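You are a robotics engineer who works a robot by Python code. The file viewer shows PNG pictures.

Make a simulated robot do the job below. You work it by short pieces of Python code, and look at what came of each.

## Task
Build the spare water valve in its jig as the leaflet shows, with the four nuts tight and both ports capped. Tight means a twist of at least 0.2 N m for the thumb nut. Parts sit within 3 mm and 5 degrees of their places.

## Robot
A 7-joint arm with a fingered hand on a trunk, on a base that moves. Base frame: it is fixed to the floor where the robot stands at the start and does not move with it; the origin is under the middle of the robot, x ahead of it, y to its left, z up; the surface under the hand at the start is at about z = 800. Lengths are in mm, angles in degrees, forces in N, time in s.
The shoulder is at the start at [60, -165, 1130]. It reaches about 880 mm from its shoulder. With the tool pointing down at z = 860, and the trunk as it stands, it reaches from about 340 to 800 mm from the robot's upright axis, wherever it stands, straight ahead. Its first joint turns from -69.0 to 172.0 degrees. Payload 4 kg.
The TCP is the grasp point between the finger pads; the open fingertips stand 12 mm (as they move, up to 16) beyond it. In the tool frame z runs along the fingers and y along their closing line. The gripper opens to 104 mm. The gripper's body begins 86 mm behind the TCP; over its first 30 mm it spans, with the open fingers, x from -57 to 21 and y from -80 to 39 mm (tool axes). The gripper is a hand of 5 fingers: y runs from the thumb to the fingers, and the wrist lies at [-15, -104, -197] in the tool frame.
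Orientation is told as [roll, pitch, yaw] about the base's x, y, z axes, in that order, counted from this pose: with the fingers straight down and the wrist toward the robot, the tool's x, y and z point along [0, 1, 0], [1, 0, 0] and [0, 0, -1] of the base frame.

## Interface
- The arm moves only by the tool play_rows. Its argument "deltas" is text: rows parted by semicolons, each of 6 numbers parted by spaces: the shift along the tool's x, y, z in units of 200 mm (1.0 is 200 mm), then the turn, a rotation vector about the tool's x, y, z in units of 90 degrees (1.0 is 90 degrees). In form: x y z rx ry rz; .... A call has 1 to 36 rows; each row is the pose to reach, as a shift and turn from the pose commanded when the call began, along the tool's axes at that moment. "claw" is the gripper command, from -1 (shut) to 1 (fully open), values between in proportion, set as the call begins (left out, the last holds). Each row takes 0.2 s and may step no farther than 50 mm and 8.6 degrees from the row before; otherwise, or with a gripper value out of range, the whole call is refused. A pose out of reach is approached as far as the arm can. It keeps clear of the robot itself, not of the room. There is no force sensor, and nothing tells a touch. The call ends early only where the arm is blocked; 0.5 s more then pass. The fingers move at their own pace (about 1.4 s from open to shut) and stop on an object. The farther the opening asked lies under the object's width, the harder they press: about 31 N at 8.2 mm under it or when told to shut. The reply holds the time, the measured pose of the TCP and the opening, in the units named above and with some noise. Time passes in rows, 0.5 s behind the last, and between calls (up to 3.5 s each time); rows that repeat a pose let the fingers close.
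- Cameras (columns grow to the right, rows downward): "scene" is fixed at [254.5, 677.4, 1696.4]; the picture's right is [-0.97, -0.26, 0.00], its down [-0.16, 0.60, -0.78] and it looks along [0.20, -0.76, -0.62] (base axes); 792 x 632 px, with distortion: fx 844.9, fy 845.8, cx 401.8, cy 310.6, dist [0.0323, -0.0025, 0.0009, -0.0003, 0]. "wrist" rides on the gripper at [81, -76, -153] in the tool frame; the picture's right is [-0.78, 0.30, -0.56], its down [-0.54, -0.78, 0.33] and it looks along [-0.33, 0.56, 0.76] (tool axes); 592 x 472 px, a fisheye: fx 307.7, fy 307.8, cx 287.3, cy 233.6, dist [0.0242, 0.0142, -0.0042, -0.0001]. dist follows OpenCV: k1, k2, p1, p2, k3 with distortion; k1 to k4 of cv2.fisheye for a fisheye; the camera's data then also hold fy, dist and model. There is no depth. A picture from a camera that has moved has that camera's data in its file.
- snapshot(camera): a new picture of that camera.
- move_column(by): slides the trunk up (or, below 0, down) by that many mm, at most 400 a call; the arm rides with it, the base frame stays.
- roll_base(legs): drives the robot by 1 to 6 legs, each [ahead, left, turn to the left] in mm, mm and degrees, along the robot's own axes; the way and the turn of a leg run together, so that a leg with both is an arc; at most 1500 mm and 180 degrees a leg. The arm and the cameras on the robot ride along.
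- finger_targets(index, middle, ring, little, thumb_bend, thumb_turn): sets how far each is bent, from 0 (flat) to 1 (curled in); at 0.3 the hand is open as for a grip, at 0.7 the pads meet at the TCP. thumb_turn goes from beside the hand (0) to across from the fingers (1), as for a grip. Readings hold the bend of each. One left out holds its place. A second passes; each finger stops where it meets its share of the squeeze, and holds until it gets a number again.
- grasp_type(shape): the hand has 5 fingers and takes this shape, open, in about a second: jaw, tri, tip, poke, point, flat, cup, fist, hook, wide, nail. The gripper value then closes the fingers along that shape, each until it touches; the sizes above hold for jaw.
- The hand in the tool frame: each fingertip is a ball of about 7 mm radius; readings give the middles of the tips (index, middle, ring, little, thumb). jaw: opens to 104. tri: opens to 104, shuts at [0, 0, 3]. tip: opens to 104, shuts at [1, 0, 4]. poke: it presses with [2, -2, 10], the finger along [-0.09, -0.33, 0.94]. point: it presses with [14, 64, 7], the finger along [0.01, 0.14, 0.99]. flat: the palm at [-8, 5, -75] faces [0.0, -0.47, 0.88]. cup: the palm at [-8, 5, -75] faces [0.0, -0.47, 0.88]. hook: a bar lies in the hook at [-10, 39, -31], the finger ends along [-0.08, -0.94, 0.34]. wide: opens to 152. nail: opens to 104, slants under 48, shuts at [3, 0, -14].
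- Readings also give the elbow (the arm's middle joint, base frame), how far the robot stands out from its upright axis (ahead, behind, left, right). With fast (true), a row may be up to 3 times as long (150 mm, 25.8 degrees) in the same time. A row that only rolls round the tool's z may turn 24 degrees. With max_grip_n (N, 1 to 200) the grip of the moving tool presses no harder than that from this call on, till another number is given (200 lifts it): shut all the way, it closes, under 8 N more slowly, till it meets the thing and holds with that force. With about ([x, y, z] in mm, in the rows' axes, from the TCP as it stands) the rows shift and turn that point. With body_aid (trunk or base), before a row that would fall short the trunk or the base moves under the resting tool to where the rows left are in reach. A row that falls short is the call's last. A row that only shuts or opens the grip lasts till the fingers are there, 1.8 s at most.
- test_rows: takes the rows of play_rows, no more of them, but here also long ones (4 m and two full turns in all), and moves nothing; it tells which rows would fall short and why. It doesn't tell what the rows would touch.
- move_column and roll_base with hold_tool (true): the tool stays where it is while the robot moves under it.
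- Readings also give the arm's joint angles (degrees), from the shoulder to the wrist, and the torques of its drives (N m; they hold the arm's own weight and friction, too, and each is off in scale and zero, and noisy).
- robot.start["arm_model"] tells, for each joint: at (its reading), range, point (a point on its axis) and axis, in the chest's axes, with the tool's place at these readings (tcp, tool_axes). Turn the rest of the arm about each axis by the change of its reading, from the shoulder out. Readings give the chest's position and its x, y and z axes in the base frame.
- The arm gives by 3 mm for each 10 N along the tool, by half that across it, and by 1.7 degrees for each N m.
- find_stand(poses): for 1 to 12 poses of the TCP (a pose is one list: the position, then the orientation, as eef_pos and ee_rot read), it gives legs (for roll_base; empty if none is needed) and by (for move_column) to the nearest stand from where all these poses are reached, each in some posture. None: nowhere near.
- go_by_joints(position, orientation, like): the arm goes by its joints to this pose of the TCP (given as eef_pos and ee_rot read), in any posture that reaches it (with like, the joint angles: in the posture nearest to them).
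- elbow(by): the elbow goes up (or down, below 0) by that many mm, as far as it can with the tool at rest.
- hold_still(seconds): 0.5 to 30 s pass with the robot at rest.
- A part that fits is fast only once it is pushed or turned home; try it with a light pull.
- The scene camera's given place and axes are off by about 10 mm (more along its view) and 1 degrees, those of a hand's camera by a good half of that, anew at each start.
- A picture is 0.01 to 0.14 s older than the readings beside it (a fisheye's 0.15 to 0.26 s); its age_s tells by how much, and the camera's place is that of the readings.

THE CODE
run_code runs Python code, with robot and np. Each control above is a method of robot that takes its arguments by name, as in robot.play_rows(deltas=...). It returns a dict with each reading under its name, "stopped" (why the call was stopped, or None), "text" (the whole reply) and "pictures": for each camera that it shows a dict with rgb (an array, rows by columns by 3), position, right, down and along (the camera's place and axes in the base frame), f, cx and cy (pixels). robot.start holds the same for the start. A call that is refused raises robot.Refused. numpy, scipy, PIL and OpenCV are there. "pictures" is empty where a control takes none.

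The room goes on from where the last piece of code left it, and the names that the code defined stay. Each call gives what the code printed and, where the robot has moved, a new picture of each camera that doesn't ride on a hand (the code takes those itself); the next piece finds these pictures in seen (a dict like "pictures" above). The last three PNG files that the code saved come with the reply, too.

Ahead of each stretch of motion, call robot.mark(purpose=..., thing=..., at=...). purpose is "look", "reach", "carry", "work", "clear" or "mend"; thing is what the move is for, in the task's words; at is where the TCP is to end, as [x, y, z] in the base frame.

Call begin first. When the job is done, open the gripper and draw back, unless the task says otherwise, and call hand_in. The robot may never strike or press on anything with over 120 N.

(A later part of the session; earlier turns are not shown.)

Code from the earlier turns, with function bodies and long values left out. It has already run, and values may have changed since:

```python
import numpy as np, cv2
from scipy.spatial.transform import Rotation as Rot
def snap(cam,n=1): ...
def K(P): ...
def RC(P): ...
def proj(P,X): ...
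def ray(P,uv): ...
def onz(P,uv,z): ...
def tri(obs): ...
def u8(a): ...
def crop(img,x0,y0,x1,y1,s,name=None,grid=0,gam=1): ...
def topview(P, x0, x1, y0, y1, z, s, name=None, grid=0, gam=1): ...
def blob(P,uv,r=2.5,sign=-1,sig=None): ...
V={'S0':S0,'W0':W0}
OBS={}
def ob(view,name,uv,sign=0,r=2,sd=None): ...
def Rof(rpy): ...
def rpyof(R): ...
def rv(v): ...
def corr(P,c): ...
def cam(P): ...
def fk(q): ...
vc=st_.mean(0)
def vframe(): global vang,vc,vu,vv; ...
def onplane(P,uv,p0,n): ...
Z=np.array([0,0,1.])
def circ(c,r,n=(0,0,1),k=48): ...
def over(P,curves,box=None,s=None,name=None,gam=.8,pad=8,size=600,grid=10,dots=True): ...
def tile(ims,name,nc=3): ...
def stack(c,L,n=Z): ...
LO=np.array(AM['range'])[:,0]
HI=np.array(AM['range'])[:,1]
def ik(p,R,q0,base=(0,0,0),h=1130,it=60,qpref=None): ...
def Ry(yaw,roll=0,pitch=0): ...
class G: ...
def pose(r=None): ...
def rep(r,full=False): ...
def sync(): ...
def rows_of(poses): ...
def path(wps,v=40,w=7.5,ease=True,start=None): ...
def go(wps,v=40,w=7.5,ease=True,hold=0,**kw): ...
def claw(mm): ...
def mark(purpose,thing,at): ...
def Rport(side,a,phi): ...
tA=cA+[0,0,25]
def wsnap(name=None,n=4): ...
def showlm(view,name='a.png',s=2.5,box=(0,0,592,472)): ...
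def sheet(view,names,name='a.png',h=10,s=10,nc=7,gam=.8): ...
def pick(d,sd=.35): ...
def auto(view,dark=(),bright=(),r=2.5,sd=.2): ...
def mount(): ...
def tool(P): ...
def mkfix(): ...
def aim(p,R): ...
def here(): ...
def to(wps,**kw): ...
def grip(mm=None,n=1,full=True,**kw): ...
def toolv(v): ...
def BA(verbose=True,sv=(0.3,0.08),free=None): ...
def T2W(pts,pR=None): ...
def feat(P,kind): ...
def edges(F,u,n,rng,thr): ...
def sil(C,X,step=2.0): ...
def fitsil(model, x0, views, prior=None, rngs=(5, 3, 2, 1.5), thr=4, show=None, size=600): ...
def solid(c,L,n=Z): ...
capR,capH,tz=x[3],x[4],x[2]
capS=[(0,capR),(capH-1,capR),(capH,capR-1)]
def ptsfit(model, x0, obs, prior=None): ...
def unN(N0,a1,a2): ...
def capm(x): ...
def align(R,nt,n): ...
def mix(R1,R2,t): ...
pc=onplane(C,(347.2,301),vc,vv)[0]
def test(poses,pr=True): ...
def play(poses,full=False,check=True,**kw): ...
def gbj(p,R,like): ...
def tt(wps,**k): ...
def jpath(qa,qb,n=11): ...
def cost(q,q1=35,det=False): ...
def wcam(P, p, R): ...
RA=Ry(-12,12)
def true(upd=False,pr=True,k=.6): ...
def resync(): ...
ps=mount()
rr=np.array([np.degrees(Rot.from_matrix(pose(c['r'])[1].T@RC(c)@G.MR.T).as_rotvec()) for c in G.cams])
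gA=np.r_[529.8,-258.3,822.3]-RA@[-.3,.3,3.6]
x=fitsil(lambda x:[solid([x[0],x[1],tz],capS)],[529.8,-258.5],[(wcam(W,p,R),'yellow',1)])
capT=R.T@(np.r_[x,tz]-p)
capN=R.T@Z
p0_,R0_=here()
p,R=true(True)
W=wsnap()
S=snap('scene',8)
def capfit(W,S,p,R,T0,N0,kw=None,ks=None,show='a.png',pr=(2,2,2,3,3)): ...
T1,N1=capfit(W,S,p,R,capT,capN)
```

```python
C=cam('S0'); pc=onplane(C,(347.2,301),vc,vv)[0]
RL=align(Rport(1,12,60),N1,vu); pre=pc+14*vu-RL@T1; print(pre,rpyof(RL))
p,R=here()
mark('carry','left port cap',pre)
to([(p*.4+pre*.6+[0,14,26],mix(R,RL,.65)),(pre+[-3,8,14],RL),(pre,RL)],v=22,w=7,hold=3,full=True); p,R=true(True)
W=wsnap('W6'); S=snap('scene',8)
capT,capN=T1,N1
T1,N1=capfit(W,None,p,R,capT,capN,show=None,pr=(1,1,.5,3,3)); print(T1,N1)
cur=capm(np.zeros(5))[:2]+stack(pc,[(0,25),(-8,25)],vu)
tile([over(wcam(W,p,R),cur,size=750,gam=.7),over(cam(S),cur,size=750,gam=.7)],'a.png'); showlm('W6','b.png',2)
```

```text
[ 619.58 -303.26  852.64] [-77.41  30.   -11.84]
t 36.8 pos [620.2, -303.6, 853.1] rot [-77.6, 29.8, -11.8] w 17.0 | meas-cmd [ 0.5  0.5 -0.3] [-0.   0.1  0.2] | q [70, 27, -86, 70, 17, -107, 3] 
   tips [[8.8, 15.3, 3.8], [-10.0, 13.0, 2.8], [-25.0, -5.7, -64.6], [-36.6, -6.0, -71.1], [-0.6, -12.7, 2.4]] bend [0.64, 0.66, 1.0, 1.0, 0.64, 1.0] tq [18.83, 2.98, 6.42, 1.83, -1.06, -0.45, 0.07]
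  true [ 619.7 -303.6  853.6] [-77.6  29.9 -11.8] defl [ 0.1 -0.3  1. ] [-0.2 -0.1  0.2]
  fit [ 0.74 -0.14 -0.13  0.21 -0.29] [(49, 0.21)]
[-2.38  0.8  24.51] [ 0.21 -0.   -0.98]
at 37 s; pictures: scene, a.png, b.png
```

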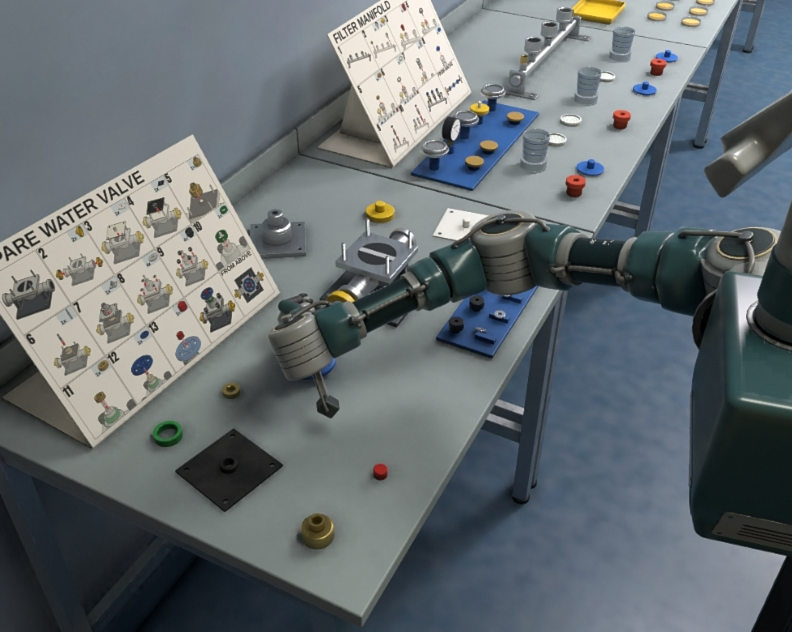

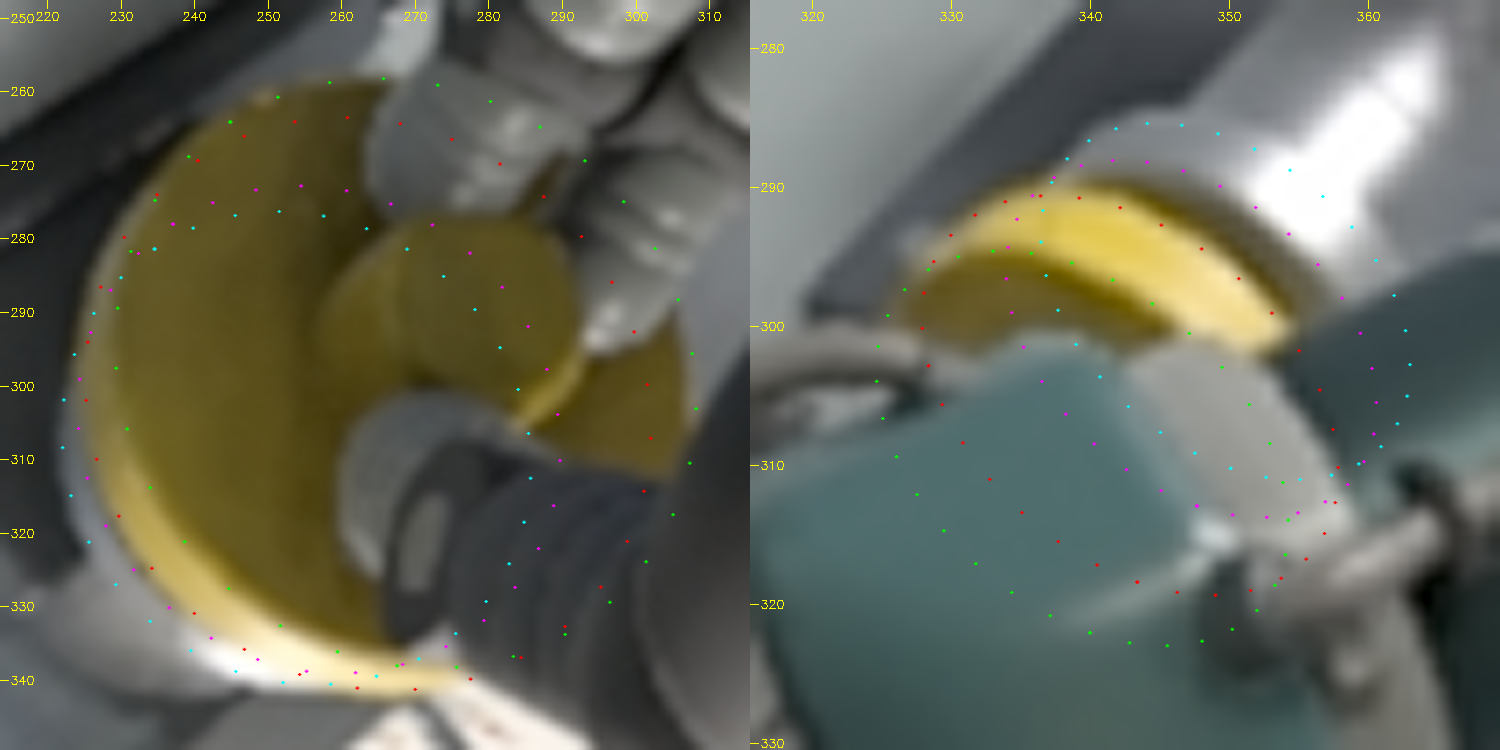

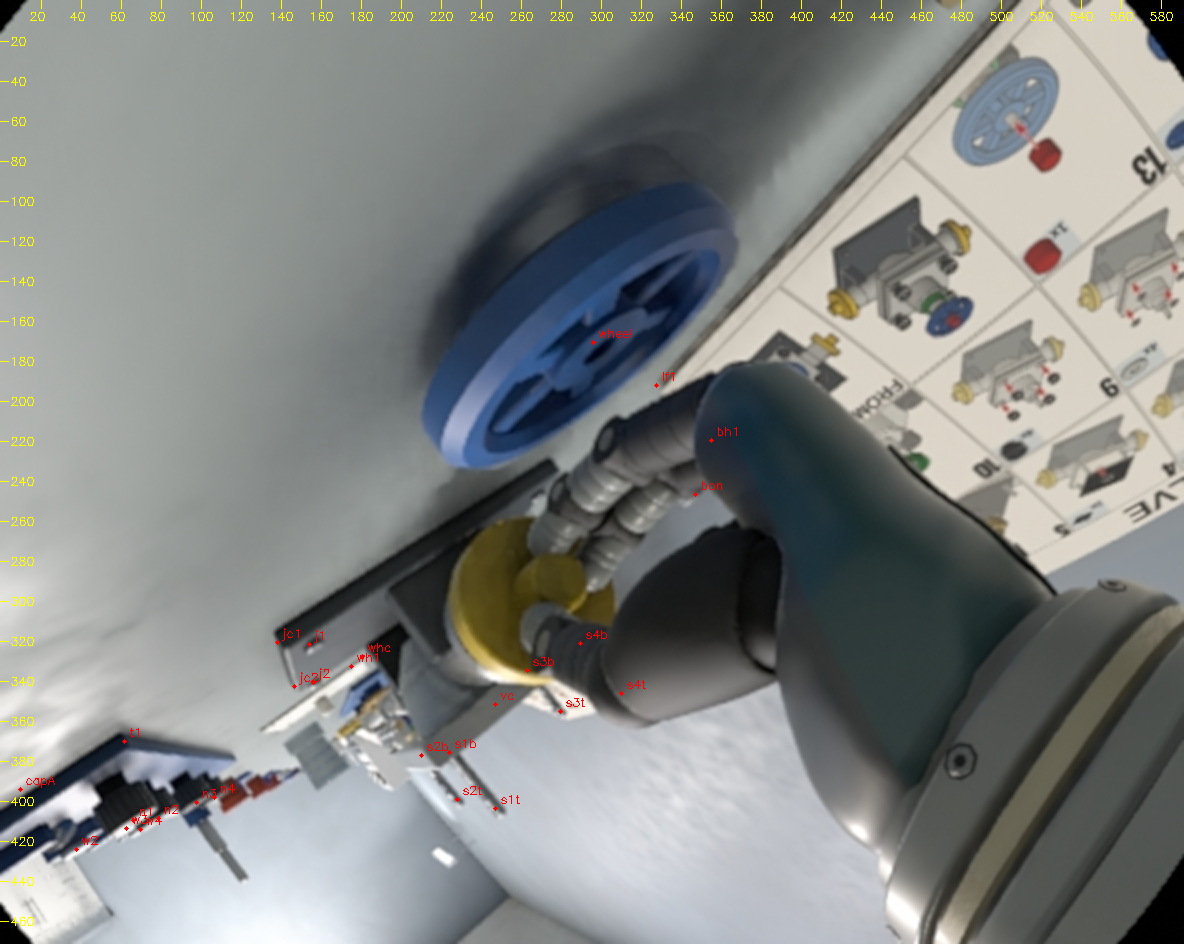

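```python
sheet('W6',['jc1','j1','jc2','t1','s1t','s2t','s1b','wheel','lf1','whc'],h=14,s=10,nc=5,gam=.6); G.sh6=G.sheet
sheet('W4',['n1','n2','n3','t1','wheel','lf1','k4'],name='b.png'); G.sh4=G.sheet
sheet('W5',['n1','t1','wheel','lf1','k1','k3','k4','s4t','s4b','s3t','s3b','s1t','bon'],name='c.png'); G.sh5=G.sheet
```

```text
at 37 s; pictures: a.png, b.png, c.png
```

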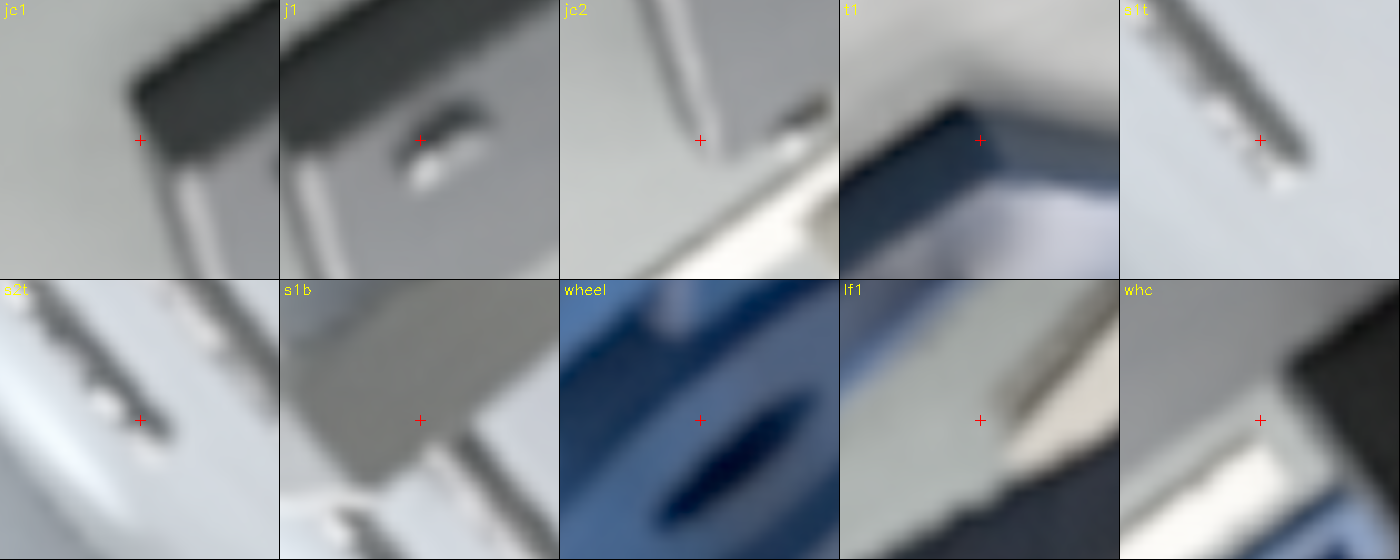

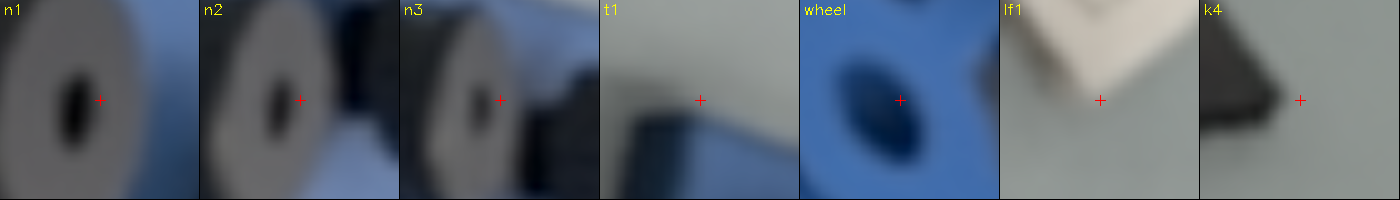

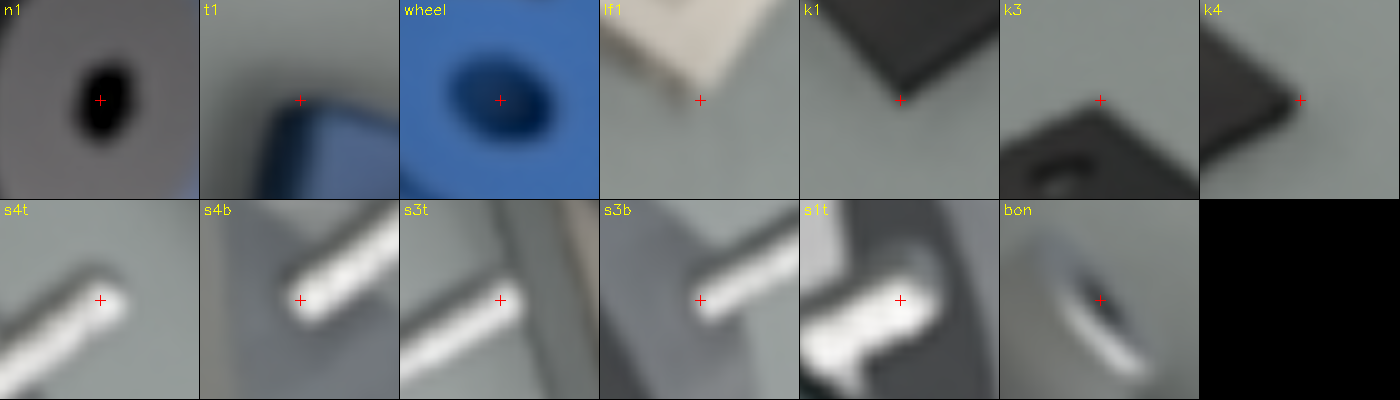

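```python
G.sheet=G.sh6; pick({'jc1':(178,168),'j1':(447,157),'jc2':(717,160),'t1':(1003,176),'wheel':(735,460),'lf1':(1000,462),'whc':(1262,440)},sd=.5); pick({'s1t':(1290,168),'s2t':(156,442)},sd=.7)
G.sheet=G.sh4; pick({'n1':(75,111),'n2':(279,108),'n3':(480,107),'t1':(694,113),'wheel':(880,113),'lf1':(1092,108),'k4':(1286,96)})
G.sheet=G.sh5; pick({'n1':(105,101),'t1':(313,96),'wheel':(502,99),'lf1':(708,103),'k1':(902,103),'k3':(1099,100),'k4':(1304,104),'s4t':(103,293),'s4b':(304,299),'s3t':(505,292),'s3b':(706,299),'s1t':(913,282),'bon':(1098,298)})
for k in list(OBS):
    if k[1][0]=='s' and k[0]!='W6': OBS[k]=(OBS[k][0],.7)
def avgpose(P):
    if 'avg' in P: return P
    p1,R1=tool(P);p2,R2=pose(P['r']);p=(p1+p2)/2;R=mix(R1,R2,.5)
    P['position']=p+R@G.Mp;P['right'],P['down'],P['along']=(R@G.MR).T;P['avg']=1;return P
G.Mp=np.array([81.05,-76.4,-152.9])
for v in V:
    if v[0]=='W': avgpose(V[v])
def wsnap(name=None,n=4):
    P=snap('wrist',n); P['r']={k:v for k,v in G.r.items() if k not in('pictures','text')}; P['cmd']=(G.cp.copy(),G.cR.copy()); avgpose(P)
    if name: V[name]=P
    return P
BA(True,sv=(.45,.08)); vframe()
C=cam('S0'); pc=onplane(C,(347.2,301),vc,vv)[0]; print('port',pc,(pc-vc)@vu)
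p,R=toolv('W6'); print(p,rpyof(R))
T1,N1=capfit(W,None,p,R,capT,capN,show=None,pr=(1,1,.5,3,3)); print(T1,N1); d=p+R@T1-pc; print('rim rel port v,u,z',d@vv,d@vu,d[2],R@N1@vv,(R@N1)[2])
capT,capN=T1,N1
cur=capm(np.zeros(5))[:2]+stack(pc,[(0,25),(-8,25)],vu)
tile([over(wcam(W,p,R),cur,size=600,gam=.7),over(cam(S),cur,size=600,gam=.7)],'a.png')
```

```text
S [ 7.46 -3.23 -7.9  -0.36  0.04 -0.49] [2.95 2.32 2.02 0.1  0.13 0.08] 
W [ 3.17 -2.02 -2.65  0.31  0.49  0.42] [0.38 0.45 0.67 0.09 0.08 0.09] cost 101 dof 223
tip W1 [0.18 0.44]
tip W1 [-0.35  0.61]
tip W1 [-0.49  0.54]
S0 rms 0.28  [('k1', [1.4, -0.5])]
W0 rms 0.28 [ 0.18 -0.12  0.11  0.01  0.   -0.06] []
W1 rms 0.21 [ 0.24  0.04  0.77  0.04 -0.03 -0.05] []
W2 rms 0.25 [ 1.   -1.71 -1.78  0.04 -0.1  -0.03] []
W3 rms 0.15 [-0.43 -0.01  0.02 -0.03 -0.03  0.03] []
W4 rms 0.25 [ 0.85 -0.37  0.06  0.02  0.15 -0.08] []
W5 rms 0.28 [-0.09  0.33  0.13  0.   -0.03  0.1 ] []
W6 rms 0.29 [-0.31 -0.25 -0.22  0.06 -0.05  0.03] []
bon [815.5, -537.8, 865.4]; capA [489.1, -231.6, 826.0]; j1 [541.1, -369.6, 812.5]; j2 [516.6, -487.7, 812.5]; jc1 [532.7, -355.9, 807.8]; jc2 [504.3, -494.9, 807.8]; k1 [603.2, -29.2, 801.7]; k2 [648.9, 65.5, 801.9]; k3 [742.8, 21.2, 802.0]; k4 [697.8, -72.7, 801.9]; lf1 [750.4, -387.0, 805.0]; lf2 [870.6, 14.9, 803.2]; n1 [435.0, -367.5, 828.8]; n2 [414.1, -431.5, 828.8]; n3 [410.2, -496.0, 828.8]; n4 [393.5, -569.6, 828.9]; red [470.7, -49.9, 811.5]; s1b [558.7, -392.6, 882.4]; s1t [558.7, -392.6, 914.6]; s2b [541.9, -472.8, 882.4]; s2t [541.9, -472.8, 914.5]; s3b [622.1, -489.9, 882.4]; s3t [622.1, -489.9, 914.6]; s4b [638.9, -409.7, 882.4]; s4t [639.0, -409.7, 914.5]; t1 [462.9, -343.1, 807.3]; t2 [366.2, -323.6, 807.3]; vc [590.8, -440.4, 882.4]; w2 [371.4, -416.0, 819.9]; w3 [370.4, -475.8, 819.8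]; w4 [348.5, -530.8, 819.9]; wh1 [528.4, -647.4, 802.5]; whc [540.5, -637.5, 801.9]; wheel [638.5, -228.7, 817.5]
sd [0.77 0.83 0.68]
vc [ 590.43 -441.26  882.42] ang -11.944186254641123 82.02334568769227 81.91862574865073
port [ 611.74 -340.53  851.12] 102.95499805069015
[ 619.42 -303.37  853.04] [-77.5   29.88 -11.74]
  fit [ 1.13  0.43 -0.21 -0.43 -1.31] [(48, 0.2)]
[-1.99  1.36 24.42] [ 0.22 -0.02 -0.97]
rim rel port v,u,z -0.5647350837356991 13.669538429898862 -1.6581489272558656 -0.02600612969079033 0.0034327580106208694
at 37 s; pictures: a.png
```

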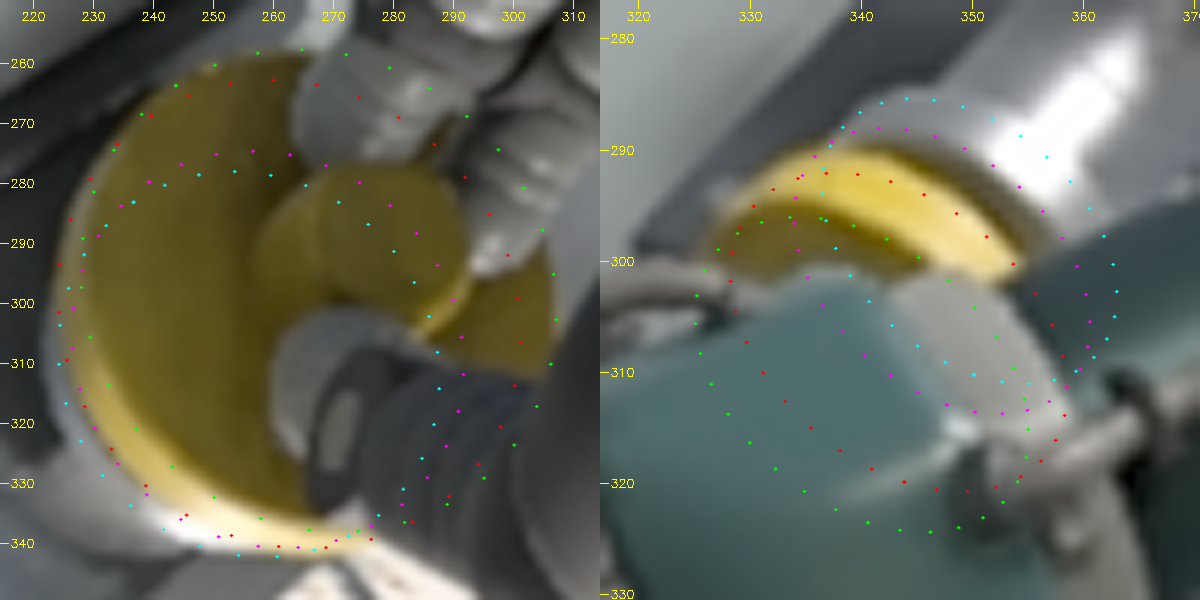

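```python
p0_,R0_=here()
Rn=align(R0_,N1,vu); Rn=mix(R0_,Rn,.5)
base_=p0_+R0_@T1-Rn@T1+[0,0,1.0]+.4*vv
mark('work','left port cap',base_-23*vu)
to([(base_-9*vu,Rn),(base_-18*vu,Rn)],v=4,hold=2,full=True); p,R=true()
def capcheck(port,sgn,name='a.png'):
    global W,S,p,R
    p,R=true(pr=False); W=wsnap(); S=snap('scene',6)
    T,N=capfit(W,None,p,R,capT,capN,show=None,pr=(1.5,1.5,1,4,4)); d=p+R@T-port; n=R@N
    print('inhand',T,N,'rim v,u,z %.1f %.1f %.1f tilt %.1f %.1f'%(d@vv,d@vu*sgn,d[2],np.degrees(n@vv),np.degrees(n[2])))
    cur=capm(np.zeros(5))[:2]+stack(port,[(0,25),(-10,25)],sgn*vu)
    tile([over(wcam(W,p,R),cur,size=600,gam=.7),over(cam(S),cur,size=600,gam=.7)],name)
capcheck(pc,1)
```

```text
t 38.6 pos [617.5, -320.2, 854.4] rot [-77.4, 30.0, -12.7] w 17.0 | meas-cmd [0.9 1.7 0. ] [ 0.3  0.2 -0.1] | q [70, 29, -85, 70, 17, -107, 3] 
   tips [[7.9, 14.8, 3.0], [-10.0, 13.0, 2.8], [-25.0, -5.7, -64.6], [-36.6, -6.0, -71.1], [-0.6, -12.7, 2.4]] bend [0.64, 0.66, 1.0, 1.0, 0.64, 1.0] tq [18.79, 3.09, 6.12, 1.85, -1.07, -0.64, 0.0]
  true [ 617.2 -320.5  854.4] [-77.4  30.  -12.7] defl [0.6 0.7 0.2] [ 0.2  0.  -0.3]
  fit [ 0.67 -0.32 -0.38  0.78  1.66] [(49, 0.22)]
inhand [-1.32  1.05 24.04] [ 0.21  0.01 -0.98] rim v,u,z -0.2 -3.0 -0.7 tilt 1.4 0.1
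at 39 s; pictures: scene, a.png
```

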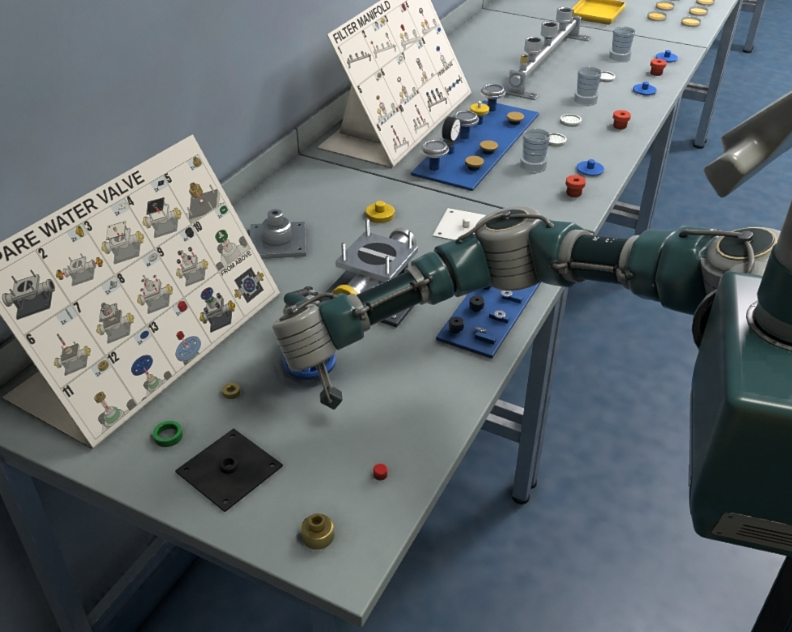

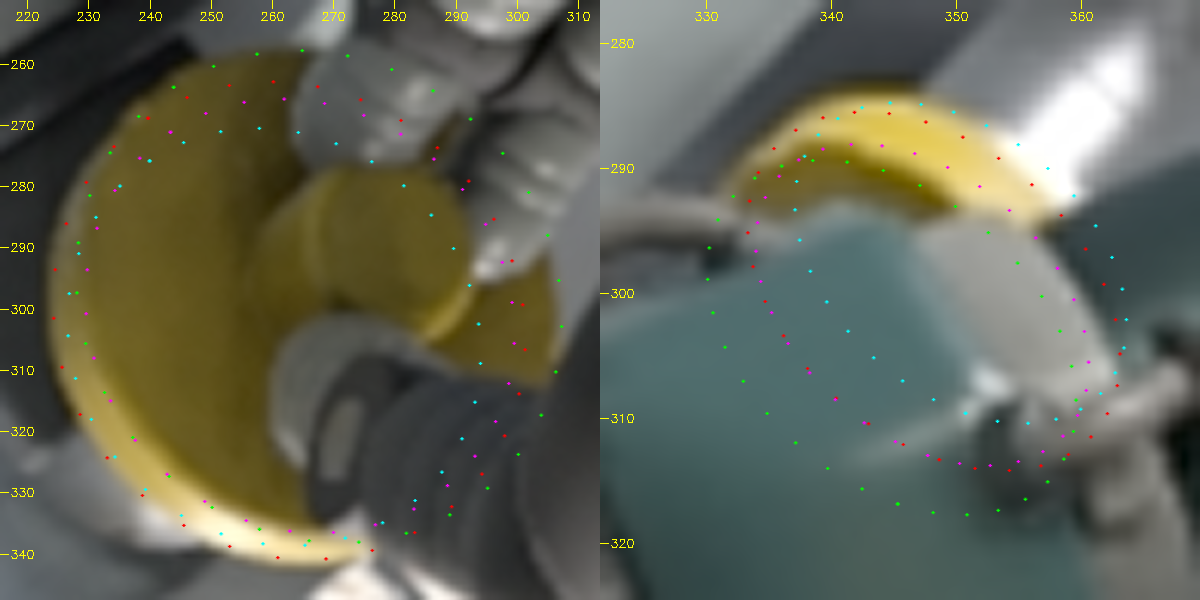

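```python
to([(base_-25*vu,Rn)],v=2.5,hold=2,full=True); true(); capcheck(pc,1)
```

```text
t 40.2 pos [615.8, -326.6, 853.9] rot [-77.4, 30.1, -12.4] w 16.5 | meas-cmd [ 0.6  2.1 -0.5] [0.3 0.3 0.2] | q [69, 30, -85, 71, 17, -106, 3] 
   tips [[7.9, 14.8, 3.0], [-10.0, 13.0, 2.8], [-25.0, -5.7, -64.6], [-36.6, -6.0, -71.1], [-0.6, -12.7, 2.4]] bend [0.65, 0.66, 1.0, 1.0, 0.64, 1.0] tq [20.37, 5.57, 6.71, 0.34, -1.99, -0.75, -0.18]
  true [ 615.7 -325.7  853.9] [-77.4  30.1 -12.4] defl [ 0.5  2.3 -0.3] [0.3 0.1 0. ]
  fit [-0.11 -0.38 -0.77 -1.79 -0.03] [(47, 0.17)]
inhand [-2.1   0.98 23.65] [ 0.25 -0.02 -0.97] rim v,u,z -0.1 -8.2 -0.4 tilt -1.7 -1.2
at 40 s; pictures: scene, a.png
```

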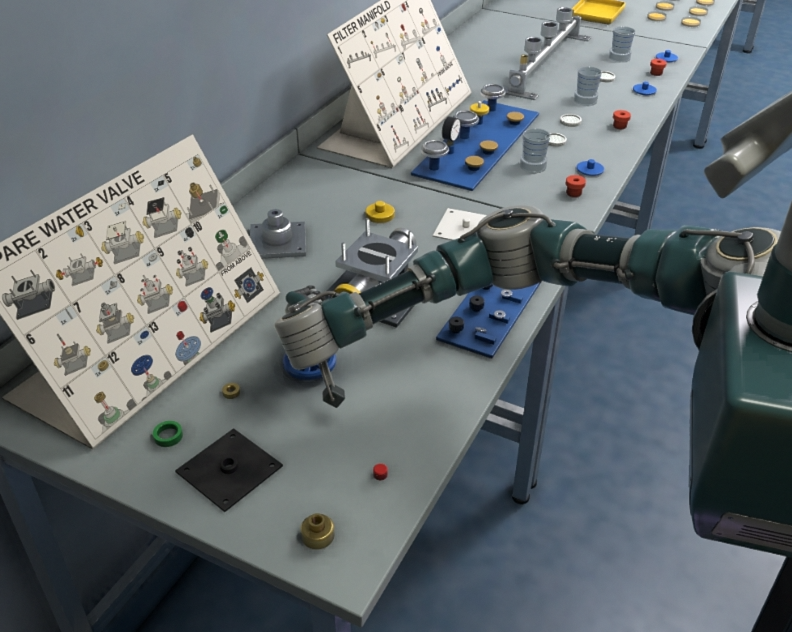

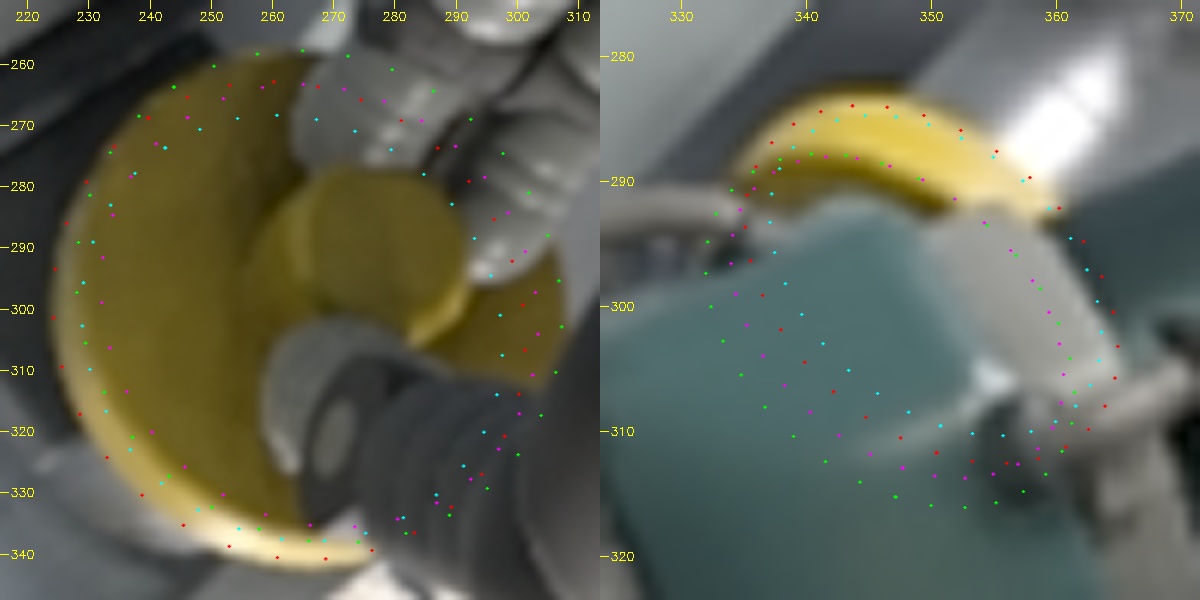

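```python
def wrench(ref,r=None):
    r=r or G.r; t,Rr,pts,ax=fk(r['joint angles']); A=np.array(r['chest axes']).T
    J=np.vstack([np.cross(ax,t-pts).T/1000,ax.T]); dt=np.array(r['joint torques'])-np.array(ref['joint torques'])
    w=1/np.array([1,1,.8,.6,.12,.12,.08]); Jt=J.T*w[:,None]; reg=np.diag([0,0,0,1/.15,1/.15,1/.3])
    x=np.linalg.lstsq(np.vstack([Jt,reg]),np.r_[dt*w,np.zeros(6)],rcond=None)[0]; return np.round(A@x[:3],1),np.round(A@x[3:],2)
ref=G.log[-2]; print(wrench(ref))
to([(base_-31*vu,Rn)],v=2.5,hold=1,full=True); true(); print(wrench(ref)); capcheck(pc,1,'b.png')
to([(base_-18.5*vu,Rn)],v=4,hold=2,full=True); true(); print(wrench(ref)); capcheck(pc,1,'a.png')
```

```text
(array([ 2.1, -4.7,  2.3]), array([-0.  ,  0.01, -0.  ]))
t 41.3 pos [615.7, -326.1, 853.3] rot [-77.1, 30.1, -12.0] w 16.3 | meas-cmd [ 1.8  8.5 -1.1] [0.6 0.3 0.5] | q [69, 31, -85, 71, 17, -106, 3] 
   tips [[7.8, 14.2, 4.1], [-10.0, 13.0, 2.8], [-25.0, -5.7, -64.6], [-36.6, -6.0, -71.1], [-0.2, -12.9, 2.2]] bend [0.65, 0.67, 1.0, 1.0, 0.64, 1.0] tq [20.12, 11.48, 6.31, -1.96, -2.59, -1.68, -0.28]
  true [ 615.3 -326.1  853.4] [-77.1  30.1 -11.9] defl [ 1.4  7.8 -0.8] [0.5 0.1 0.4]
(array([  0.5, -13.2,   3. ]), array([-0.  , -0.04, -0.03]))
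  fit [-0.08 -0.54 -0.77 -2.03 -1.96] [(47, 0.2)]
inhand [-2.07  0.82 23.65] [ 0.26 -0.06 -0.96] rim v,u,z -0.4 -8.7 -1.0 tilt -3.8 -0.2
t 42.8 pos [614.8, -325.1, 852.9] rot [-77.5, 30.0, -12.8] w 16.1 | meas-cmd [-1.7 -2.7 -1.5] [ 0.2  0.2 -0.1] | q [69, 29, -85, 70, 17, -106, 3] 
   tips [[8.3, 14.8, 4.5], [-10.0, 13.0, 2.8], [-25.0, -5.7, -64.6], [-36.6, -6.0, -71.1], [-0.3, -13.1, 1.9]] bend [0.64, 0.66, 1.0, 1.0, 0.64, 1.0] tq [21.8, 1.38, 7.04, 1.89, -1.83, 0.0, -0.1]
  true [ 614.6 -324.5  852.7] [-77.6  30.  -12.9] defl [-1.9 -2.8 -1.5] [ 0.1  0.1 -0.3]
(array([4.4, 1.2, 2.8]), array([ 0.01,  0.03, -0.04]))
  fit [-0.23 -0.38 -0.66 -2.33 -0.66] [(47, 0.19)]
inhand [-2.22  0.99 23.76] [ 0.26 -0.03 -0.96] rim v,u,z -1.5 -7.4 -1.4 tilt -2.1 -1.5
at 43 s; pictures: scene, b.png, a.png
```

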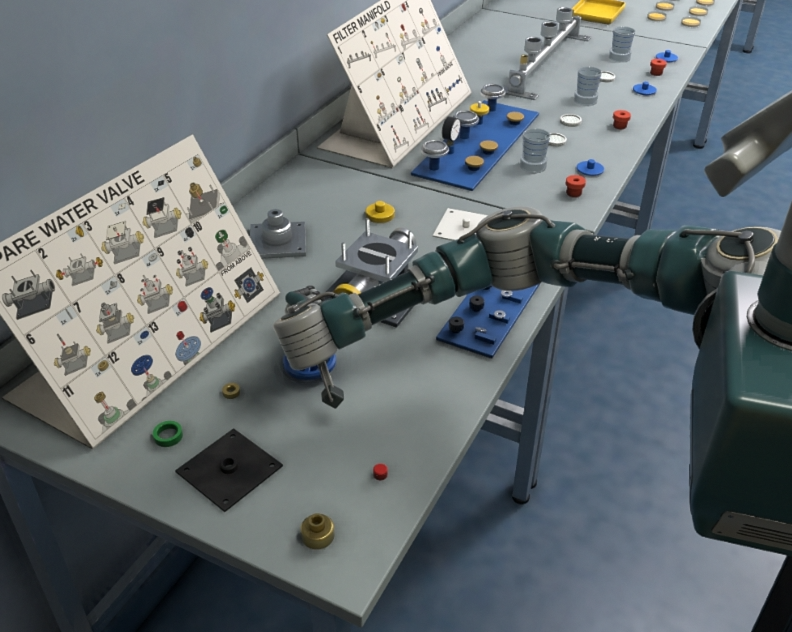

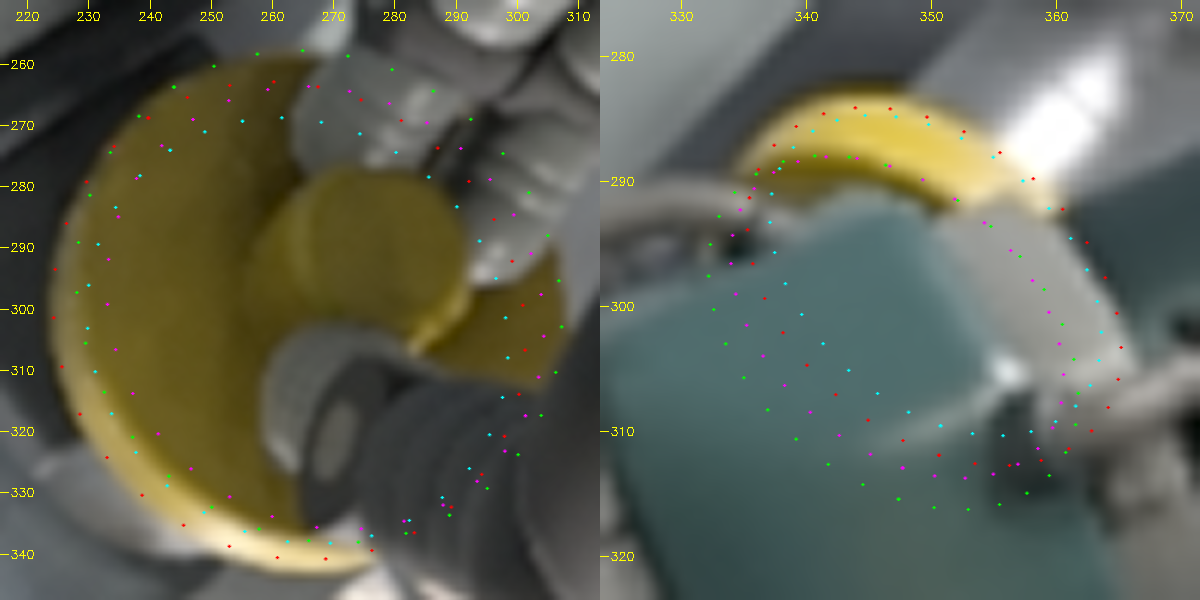

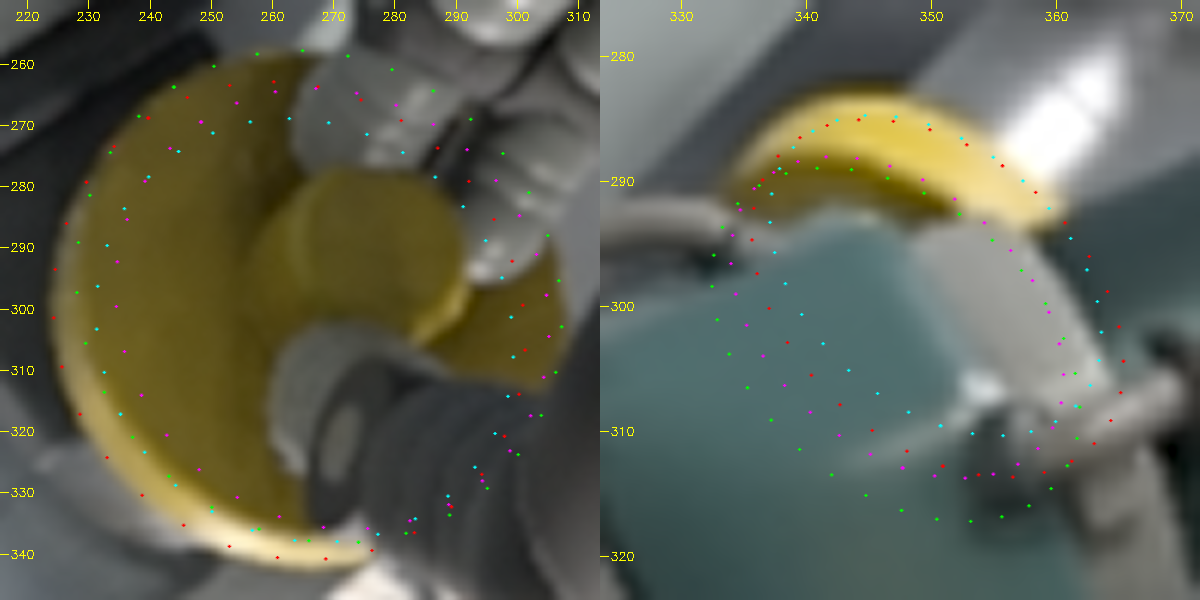

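```python
mark('clear','left port cap',base_+5*vu+[0,0,20])
to([(base_-21.5*vu,Rn)],claw=claw(33),hold=2,full=True)
to([(base_+0*vu+[0,0,4],Rn),(base_+12*vu+[-5,0,45],mix(Rn,Ry(-12,-15),.15)),([605,-290,975],Ry(-12,-22))],v=30,w=7.5,full=True); true(True)
def simik(q,poses,base=(0,-4,0),h=1130,wt=None,k0=0):
    q=np.array(q,float);Rb=rv([0,0,base[2]]);out=[];wt=np.ones(7) if wt is None else np.array(wt)
    for p,R in poses:
        p=Rb.T@(np.array(p,float)-[base[0],base[1],h]);R=Rb.T@R
        for k in range(6):
            t,Rr,pts,ax=fk(q);e=np.r_[(p-t)/300,Rot.from_matrix(R@Rr.T).as_rotvec()]
            J=np.vstack([np.cross(ax,t-pts).T/300,ax.T]);Jp=(wt[:,None]*J.T)@np.linalg.inv((J*wt)@J.T+1e-4*np.eye(6))
            m=(q-(LO+HI)/2)/((HI-LO)/2)
            q=np.clip(q+np.degrees(Jp@e*(.5 if k<2 else 1)+(np.eye(7)-Jp@J)@(-k0*m**3)*(k<3)),LO,HI)
        out.append((q.copy(),fk(q)[2]@Rb.T+[base[0],base[1],h]))
    return out
ps=path([(tA+[-25,-30,130],Ry(-12,15)),(tA+[0,0,55],Ry(-12,15))],v=45,start=pose(robot.start))
for k0 in (0,.02,.1,.3): print(k0,np.round(simik(robot.start['joint angles'],ps,k0=k0)[-1][0]))
S=snap('scene',8); crop(S['rgb'],310,220,450,330,7,'a.png',10,.8);
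```

```text
t 43.9 pos [616.4, -325.2, 854.9] rot [-77.4, 30.1, -12.7] w 30.7 | meas-cmd [0.5 0.1 0.5] [ 0.3  0.3 -0.1] | q [69, 30, -85, 70, 17, -106, 3] 
   tips [[7.9, 22.8, 4.0], [-9.0, 21.7, 2.4], [-25.0, -6.6, -60.7], [-36.5, -6.5, -67.9], [1.4, -21.6, 1.6]] bend [0.58, 0.59, 0.99, 1.0, 0.58, 1.0] tq [18.39, 2.77, 6.34, 1.63, -0.9, -0.47, 0.03]
t 46.4 pos [605.8, -291.2, 977.0] rot [-21.8, -0.2, -12.1] w 34.8 | meas-cmd [ 0.8 -0.5  1.8] [ 0.2 -0.1  0.1] | q [68, 47, -52, 100, 34, -102, 36] 
   tips [[7.9, 22.8, 4.0], [-9.1, 22.7, 3.4], [-24.8, -7.2, -54.8], [-37.2, -7.8, -61.9], [0.1, -25.9, 2.4]] bend [0.57, 0.58, 0.95, 0.96, 0.56, 1.0] tq [15.31, 3.82, 7.24, 2.21, -0.7, 0.26, 0.08]
  true [ 605.4 -291.   976.1] [-21.8  -0.2 -12.1] defl [ 0.4 -1.   1.1] [ 0.2 -0.3 -0.1]
0 [-46. 112.  26. 125.  48. -39.  94.]
0.02 [-46. 113.  25. 125.  48. -39.  94.]
0.1 [-45. 114.  23. 125.  47. -38.  95.]
0.3 [-43. 115.  21. 125.  47. -37.  97.]
at 46 s; pictures: scene, a.png
```

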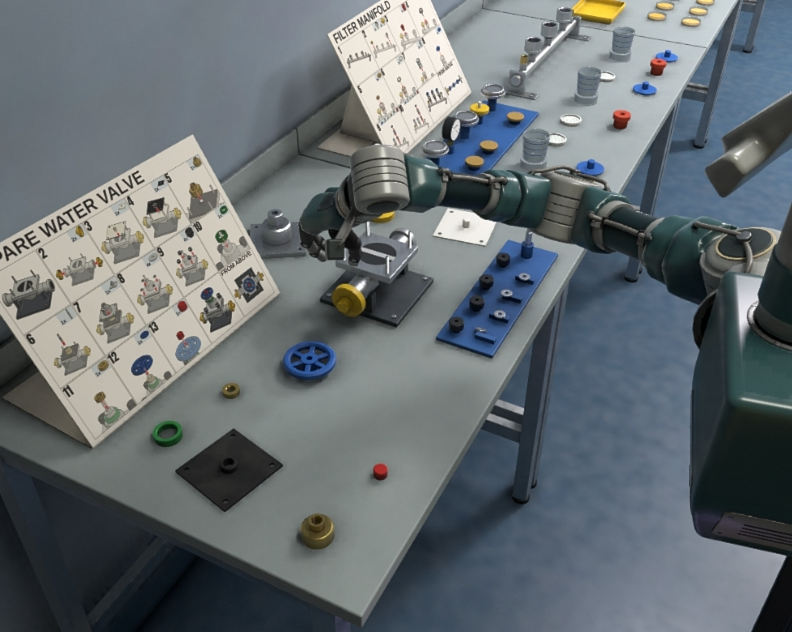

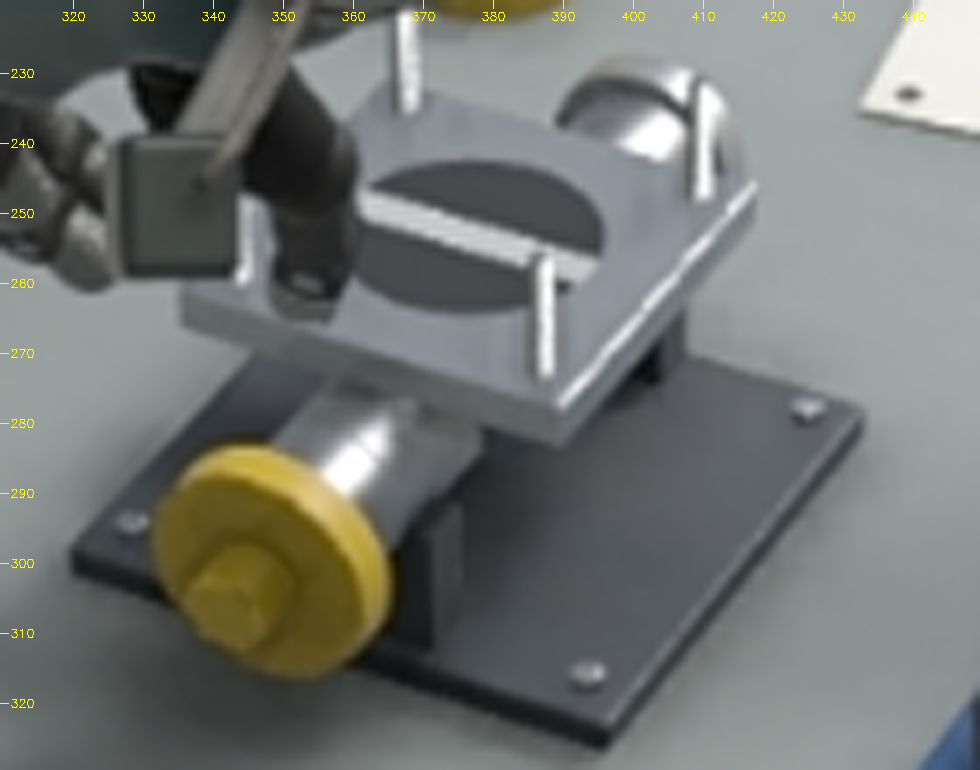

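```python
tz=800.2
C=cam('S0'); capm_=lambda c:[solid(c,capS,vu)]
x=fitsil(lambda x:[solid(pc+x[0]*vv+x[1]*vu,capS,vu)],[0,-8],[(cam(S),'yellow',1)])
wc=onz(C,[(432,234.8),(484.5,245),(497.6,216.3),(447,207.4)],801.9); print(wc,wc.mean(0),np.degrees(np.arctan2(*(wc[0]-wc[1]+wc[3]-wc[2])[[1,0]])))
bh=onz(C,[(255.8,226.4),(298.8,224.3),(299.2,248.4)],808); print(bh,np.degrees(np.arctan2(*(bh[0]-bh[1])[[1,0]])),np.linalg.norm(bh[0]-bh[1]),np.linalg.norm(bh[2]-bh[1]))
cB=np.r_[fitsil(lambda x:[solid([x[0],x[1],tz],capS)],[658,-682],[(C,'yellow',1,lambda u:u[:,1]>207)]),tz]
pr_=2*np.r_[vc[:2],pc[2]]-pc
def segd(a,b,c,d):
    t=np.linspace(0,1,25)[:,None];A=a+(b-a)*t;B=c+(d-c)*t;return np.linalg.norm(A[:,None]-B[None],axis=2).min()
def simseq(seq,base,h,q=None,pr=True):
    q=np.array(G.r['joint angles'] if q is None else q);t,Rr,_,_=fk(q);Rb=rv([0,0,base[2]]);cur=(Rb@t+[base[0],base[1],h],Rb@Rr);out=[]
    for name,wps in seq:
        ps=path(wps,v=45,w=8,ease=False,start=cur);o=simik(q,ps,base,h);Q=np.array([a for a,b in o]);q=Q[-1];cur=ps[-1]
        mar=np.minimum(Q-LO,HI-Q);j=mar.min(0).argmin();err=max(np.linalg.norm(Rb@fk(a)[0]+[base[0],base[1],h]-p_[0]) for a,p_ in zip(Q,ps))
        ds=min(segd(b[3],b[5],np.array([357,-614,800.]),np.array([357,-614,892.])) for a,b in o);ez=min(b[3][2] for a,b in o)
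        out.append((name,mar.min(),err))
        if pr: print('  %-6s'%name,np.round(q).astype(int).tolist(),'margin j%d %.0f'%(j+1,mar.min()),'err %.0f'%err if err>1 else '','elbz %.0f sp %.0f'%(ez,ds))
    return out
top=lambda z,y=-12:([590,-441,z],Ry(y))
def pk(p,y,z=950): return [([p[0],p[1],z],Ry(y)),(p,Ry(y))]
def bk(p,y,z,y2=-12,z2=900): return [([p[0],p[1],z],Ry(y)),top(z,y2),top(z2,y2)]
RB=Ry(-25,-20); RR=Rport(-1,-20,92)
seq=[('capB',[(cB+[0,0,110],RB),(cB+[0,0,25],RB)]),('portR',[(cB+[-30,20,80],mix(RB,RR,.3)),(pr_-45*vu+[0,0,20],RR),(pr_-16*vu,RR)]),('off',[(pr_-45*vu+[0,0,20],RR)]),
('white',pk([486,-686,815],-8,880)),('v',bk([486,-686],-8,950)),('black',[top(950)]+pk([673,-4,815],-24.7,900)),('v',bk([673,-4],-24.7,950)),('comp',[top(950)]+pk([520,66,830],15,900)),('v',bk([520,66],15,960)),
('spin',[top(960)]+pk([357,-614,880],-25,940)),('v',bk([357,-614],-25,1000,-12,970)),('bon',[top(1010)]+pk([815,-538,855],-20,960)),('v',bk([815,-538],-20,1050,-12,940)),
('w4',[top(1020)]+pk([348,-531,820],-60,950)),('w1',pk([393,-370,820],-12,950)),('n1',pk([435,-367,825],-12,950)),('green',[top(1020)]+pk([783,-40,812],15,900)),('v',bk([783,-40],15,1020,-12,940))]
for base,h in (((92,-108,-12),1130),((92,-108,-12),1200)):
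    print(base,h); simseq(seq,base,h)
```

```text
fit [ 0.31 -8.39] [(78, 0.28)]
[[ 540.77 -637.76  801.9 ]
 [ 437.57 -631.47  801.9 ]
 [ 431.73 -736.71  801.9 ]
 [ 535.19 -741.39  801.9 ]] [ 486.31 -686.83  801.9 ] -3.037311889230843
[[ 870.88 -563.85  808.  ]
 [ 794.42 -593.44  808.  ]
 [ 764.85 -517.36  808.  ]] 21.152723923939057 81.98837672478089 81.61696112616724
  fit [ 658.1 -681.8] [(42, 0.05)]
(92, -108, -12) 1130
  capB   [57, 49, -52, 66, 34, -65, 23] margin j6 19  elbz 1014 sp 131
  portR  [20, 52, -10, 62, 129, -67, -13] margin j5 35  elbz 941 sp 63
  off    [24, 54, -10, 57, 130, -71, -13] margin j5 34  elbz 954 sp 88
  white  [11, 81, -22, 88, 84, -42, -3] margin j5 38  elbz 969 sp 106
  v      [42, 52, -34, 112, 45, -84, 38] margin j6 26  elbz 981 sp 160
  black  [56, -13, -69, 71, 12, -98, 79] margin j6 6  elbz 955 sp 140
  v      [41, 51, -31, 112, 44, -85, 37] margin j6 2  elbz 972 sp 139
  comp   [50, -7, -77, 103, 17, -97, 61] margin j6 7  elbz 918 sp 138
  v      [38, 47, -26, 112, 42, -88, 34] margin j6 0  elbz 935 sp 137
  spin   [-24, 46, 46, 125, 53, -85, 11] margin j4 17  elbz 918 sp 152
  v      [-40, 130, 31, 112, 77, -41, 63] margin j6 17  elbz 936 sp 248
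  bon    [-66, 147, 38, 46, 118, -30, 26] margin j1 0 err 187 elbz 1236 sp 350
  v      [-44, 130, 30, 113, 71, -39, 68] margin j1 0 err 155 elbz 1236 sp 324
  w4     [14, 98, -47, 140, 31, -74, 113] margin j4 0 err 5 elbz 1169 sp 221
  w1     [9, 77, -37, 144, 25, -72, 71] margin j4 0 err 68 elbz 1045 sp 244
  n1     [17, 67, -38, 142, 29, -78, 63] margin j4 0 err 37 elbz 998 sp 228
  green  [64, -9, -62, 50, 34, -62, 27] margin j4 5  elbz 993 sp 156
  v      [47, 52, -33, 113, 48, -89, 38] margin j2 13  elbz 996 sp 161
(92, -108, -12) 1200
  capB   [53, 45, -54, 59, 31, -57, 26] margin j6 20  elbz 1060 sp 163
  portR  [23, 47, -14, 49, 129, -70, -24] margin j5 35  elbz 991 sp 64
  off    [27, 48, -14, 44, 129, -74, -24] margin j5 35  elbz 1006 sp 90
  white  [12, 74, -27, 83, 80, -37, -7] margin j5 37  elbz 1016 sp 111
  v      [35, 52, -36, 110, 39, -75, 39] margin j4 33  elbz 1029 sp 178
  black  [49, -14, -68, 65, 3, -89, 78] margin j2 9  elbz 991 sp 177
  v      [33, 50, -34, 110, 38, -76, 38] margin j2 7  elbz 999 sp 178
  comp   [40, -5, -78, 98, 8, -89, 57] margin j6 14  elbz 944 sp 176
  v      [30, 46, -28, 110, 36, -79, 34] margin j6 7  elbz 956 sp 176
  spin   [-37, 49, 39, 121, 50, -66, 16] margin j4 18  elbz 1013 sp 194
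  v      [-52, 128, 34, 112, 62, -40, 73] margin j1 14  elbz 1032 sp 252
  bon    [-66, 147, 31, 48, 119, -21, 30] margin j1 0 err 245 elbz 1304 sp 381
  v      [-50, 136, 22, 111, 54, -31, 88] margin j1 0 err 207 elbz 1304 sp 330
  w4     [-20, 87, -21, 133, 19, -74, 114] margin j4 0  elbz 1173 sp 221
  w1     [-9, 65, -29, 140, 13, -68, 63] margin j4 0 err 59 elbz 1047 sp 247
  n1     [2, 58, -32, 135, 17, -72, 57] margin j4 0 err 10 elbz 1014 sp 250
  green  [58, -13, -58, 41, 28, -53, 23] margin j4 10  elbz 1019 sp 184
  v      [35, 48, -28, 111, 40, -83, 35] margin j2 12  elbz 1019 sp 187
at 46 s; pictures: none, as the robot has not moved
```

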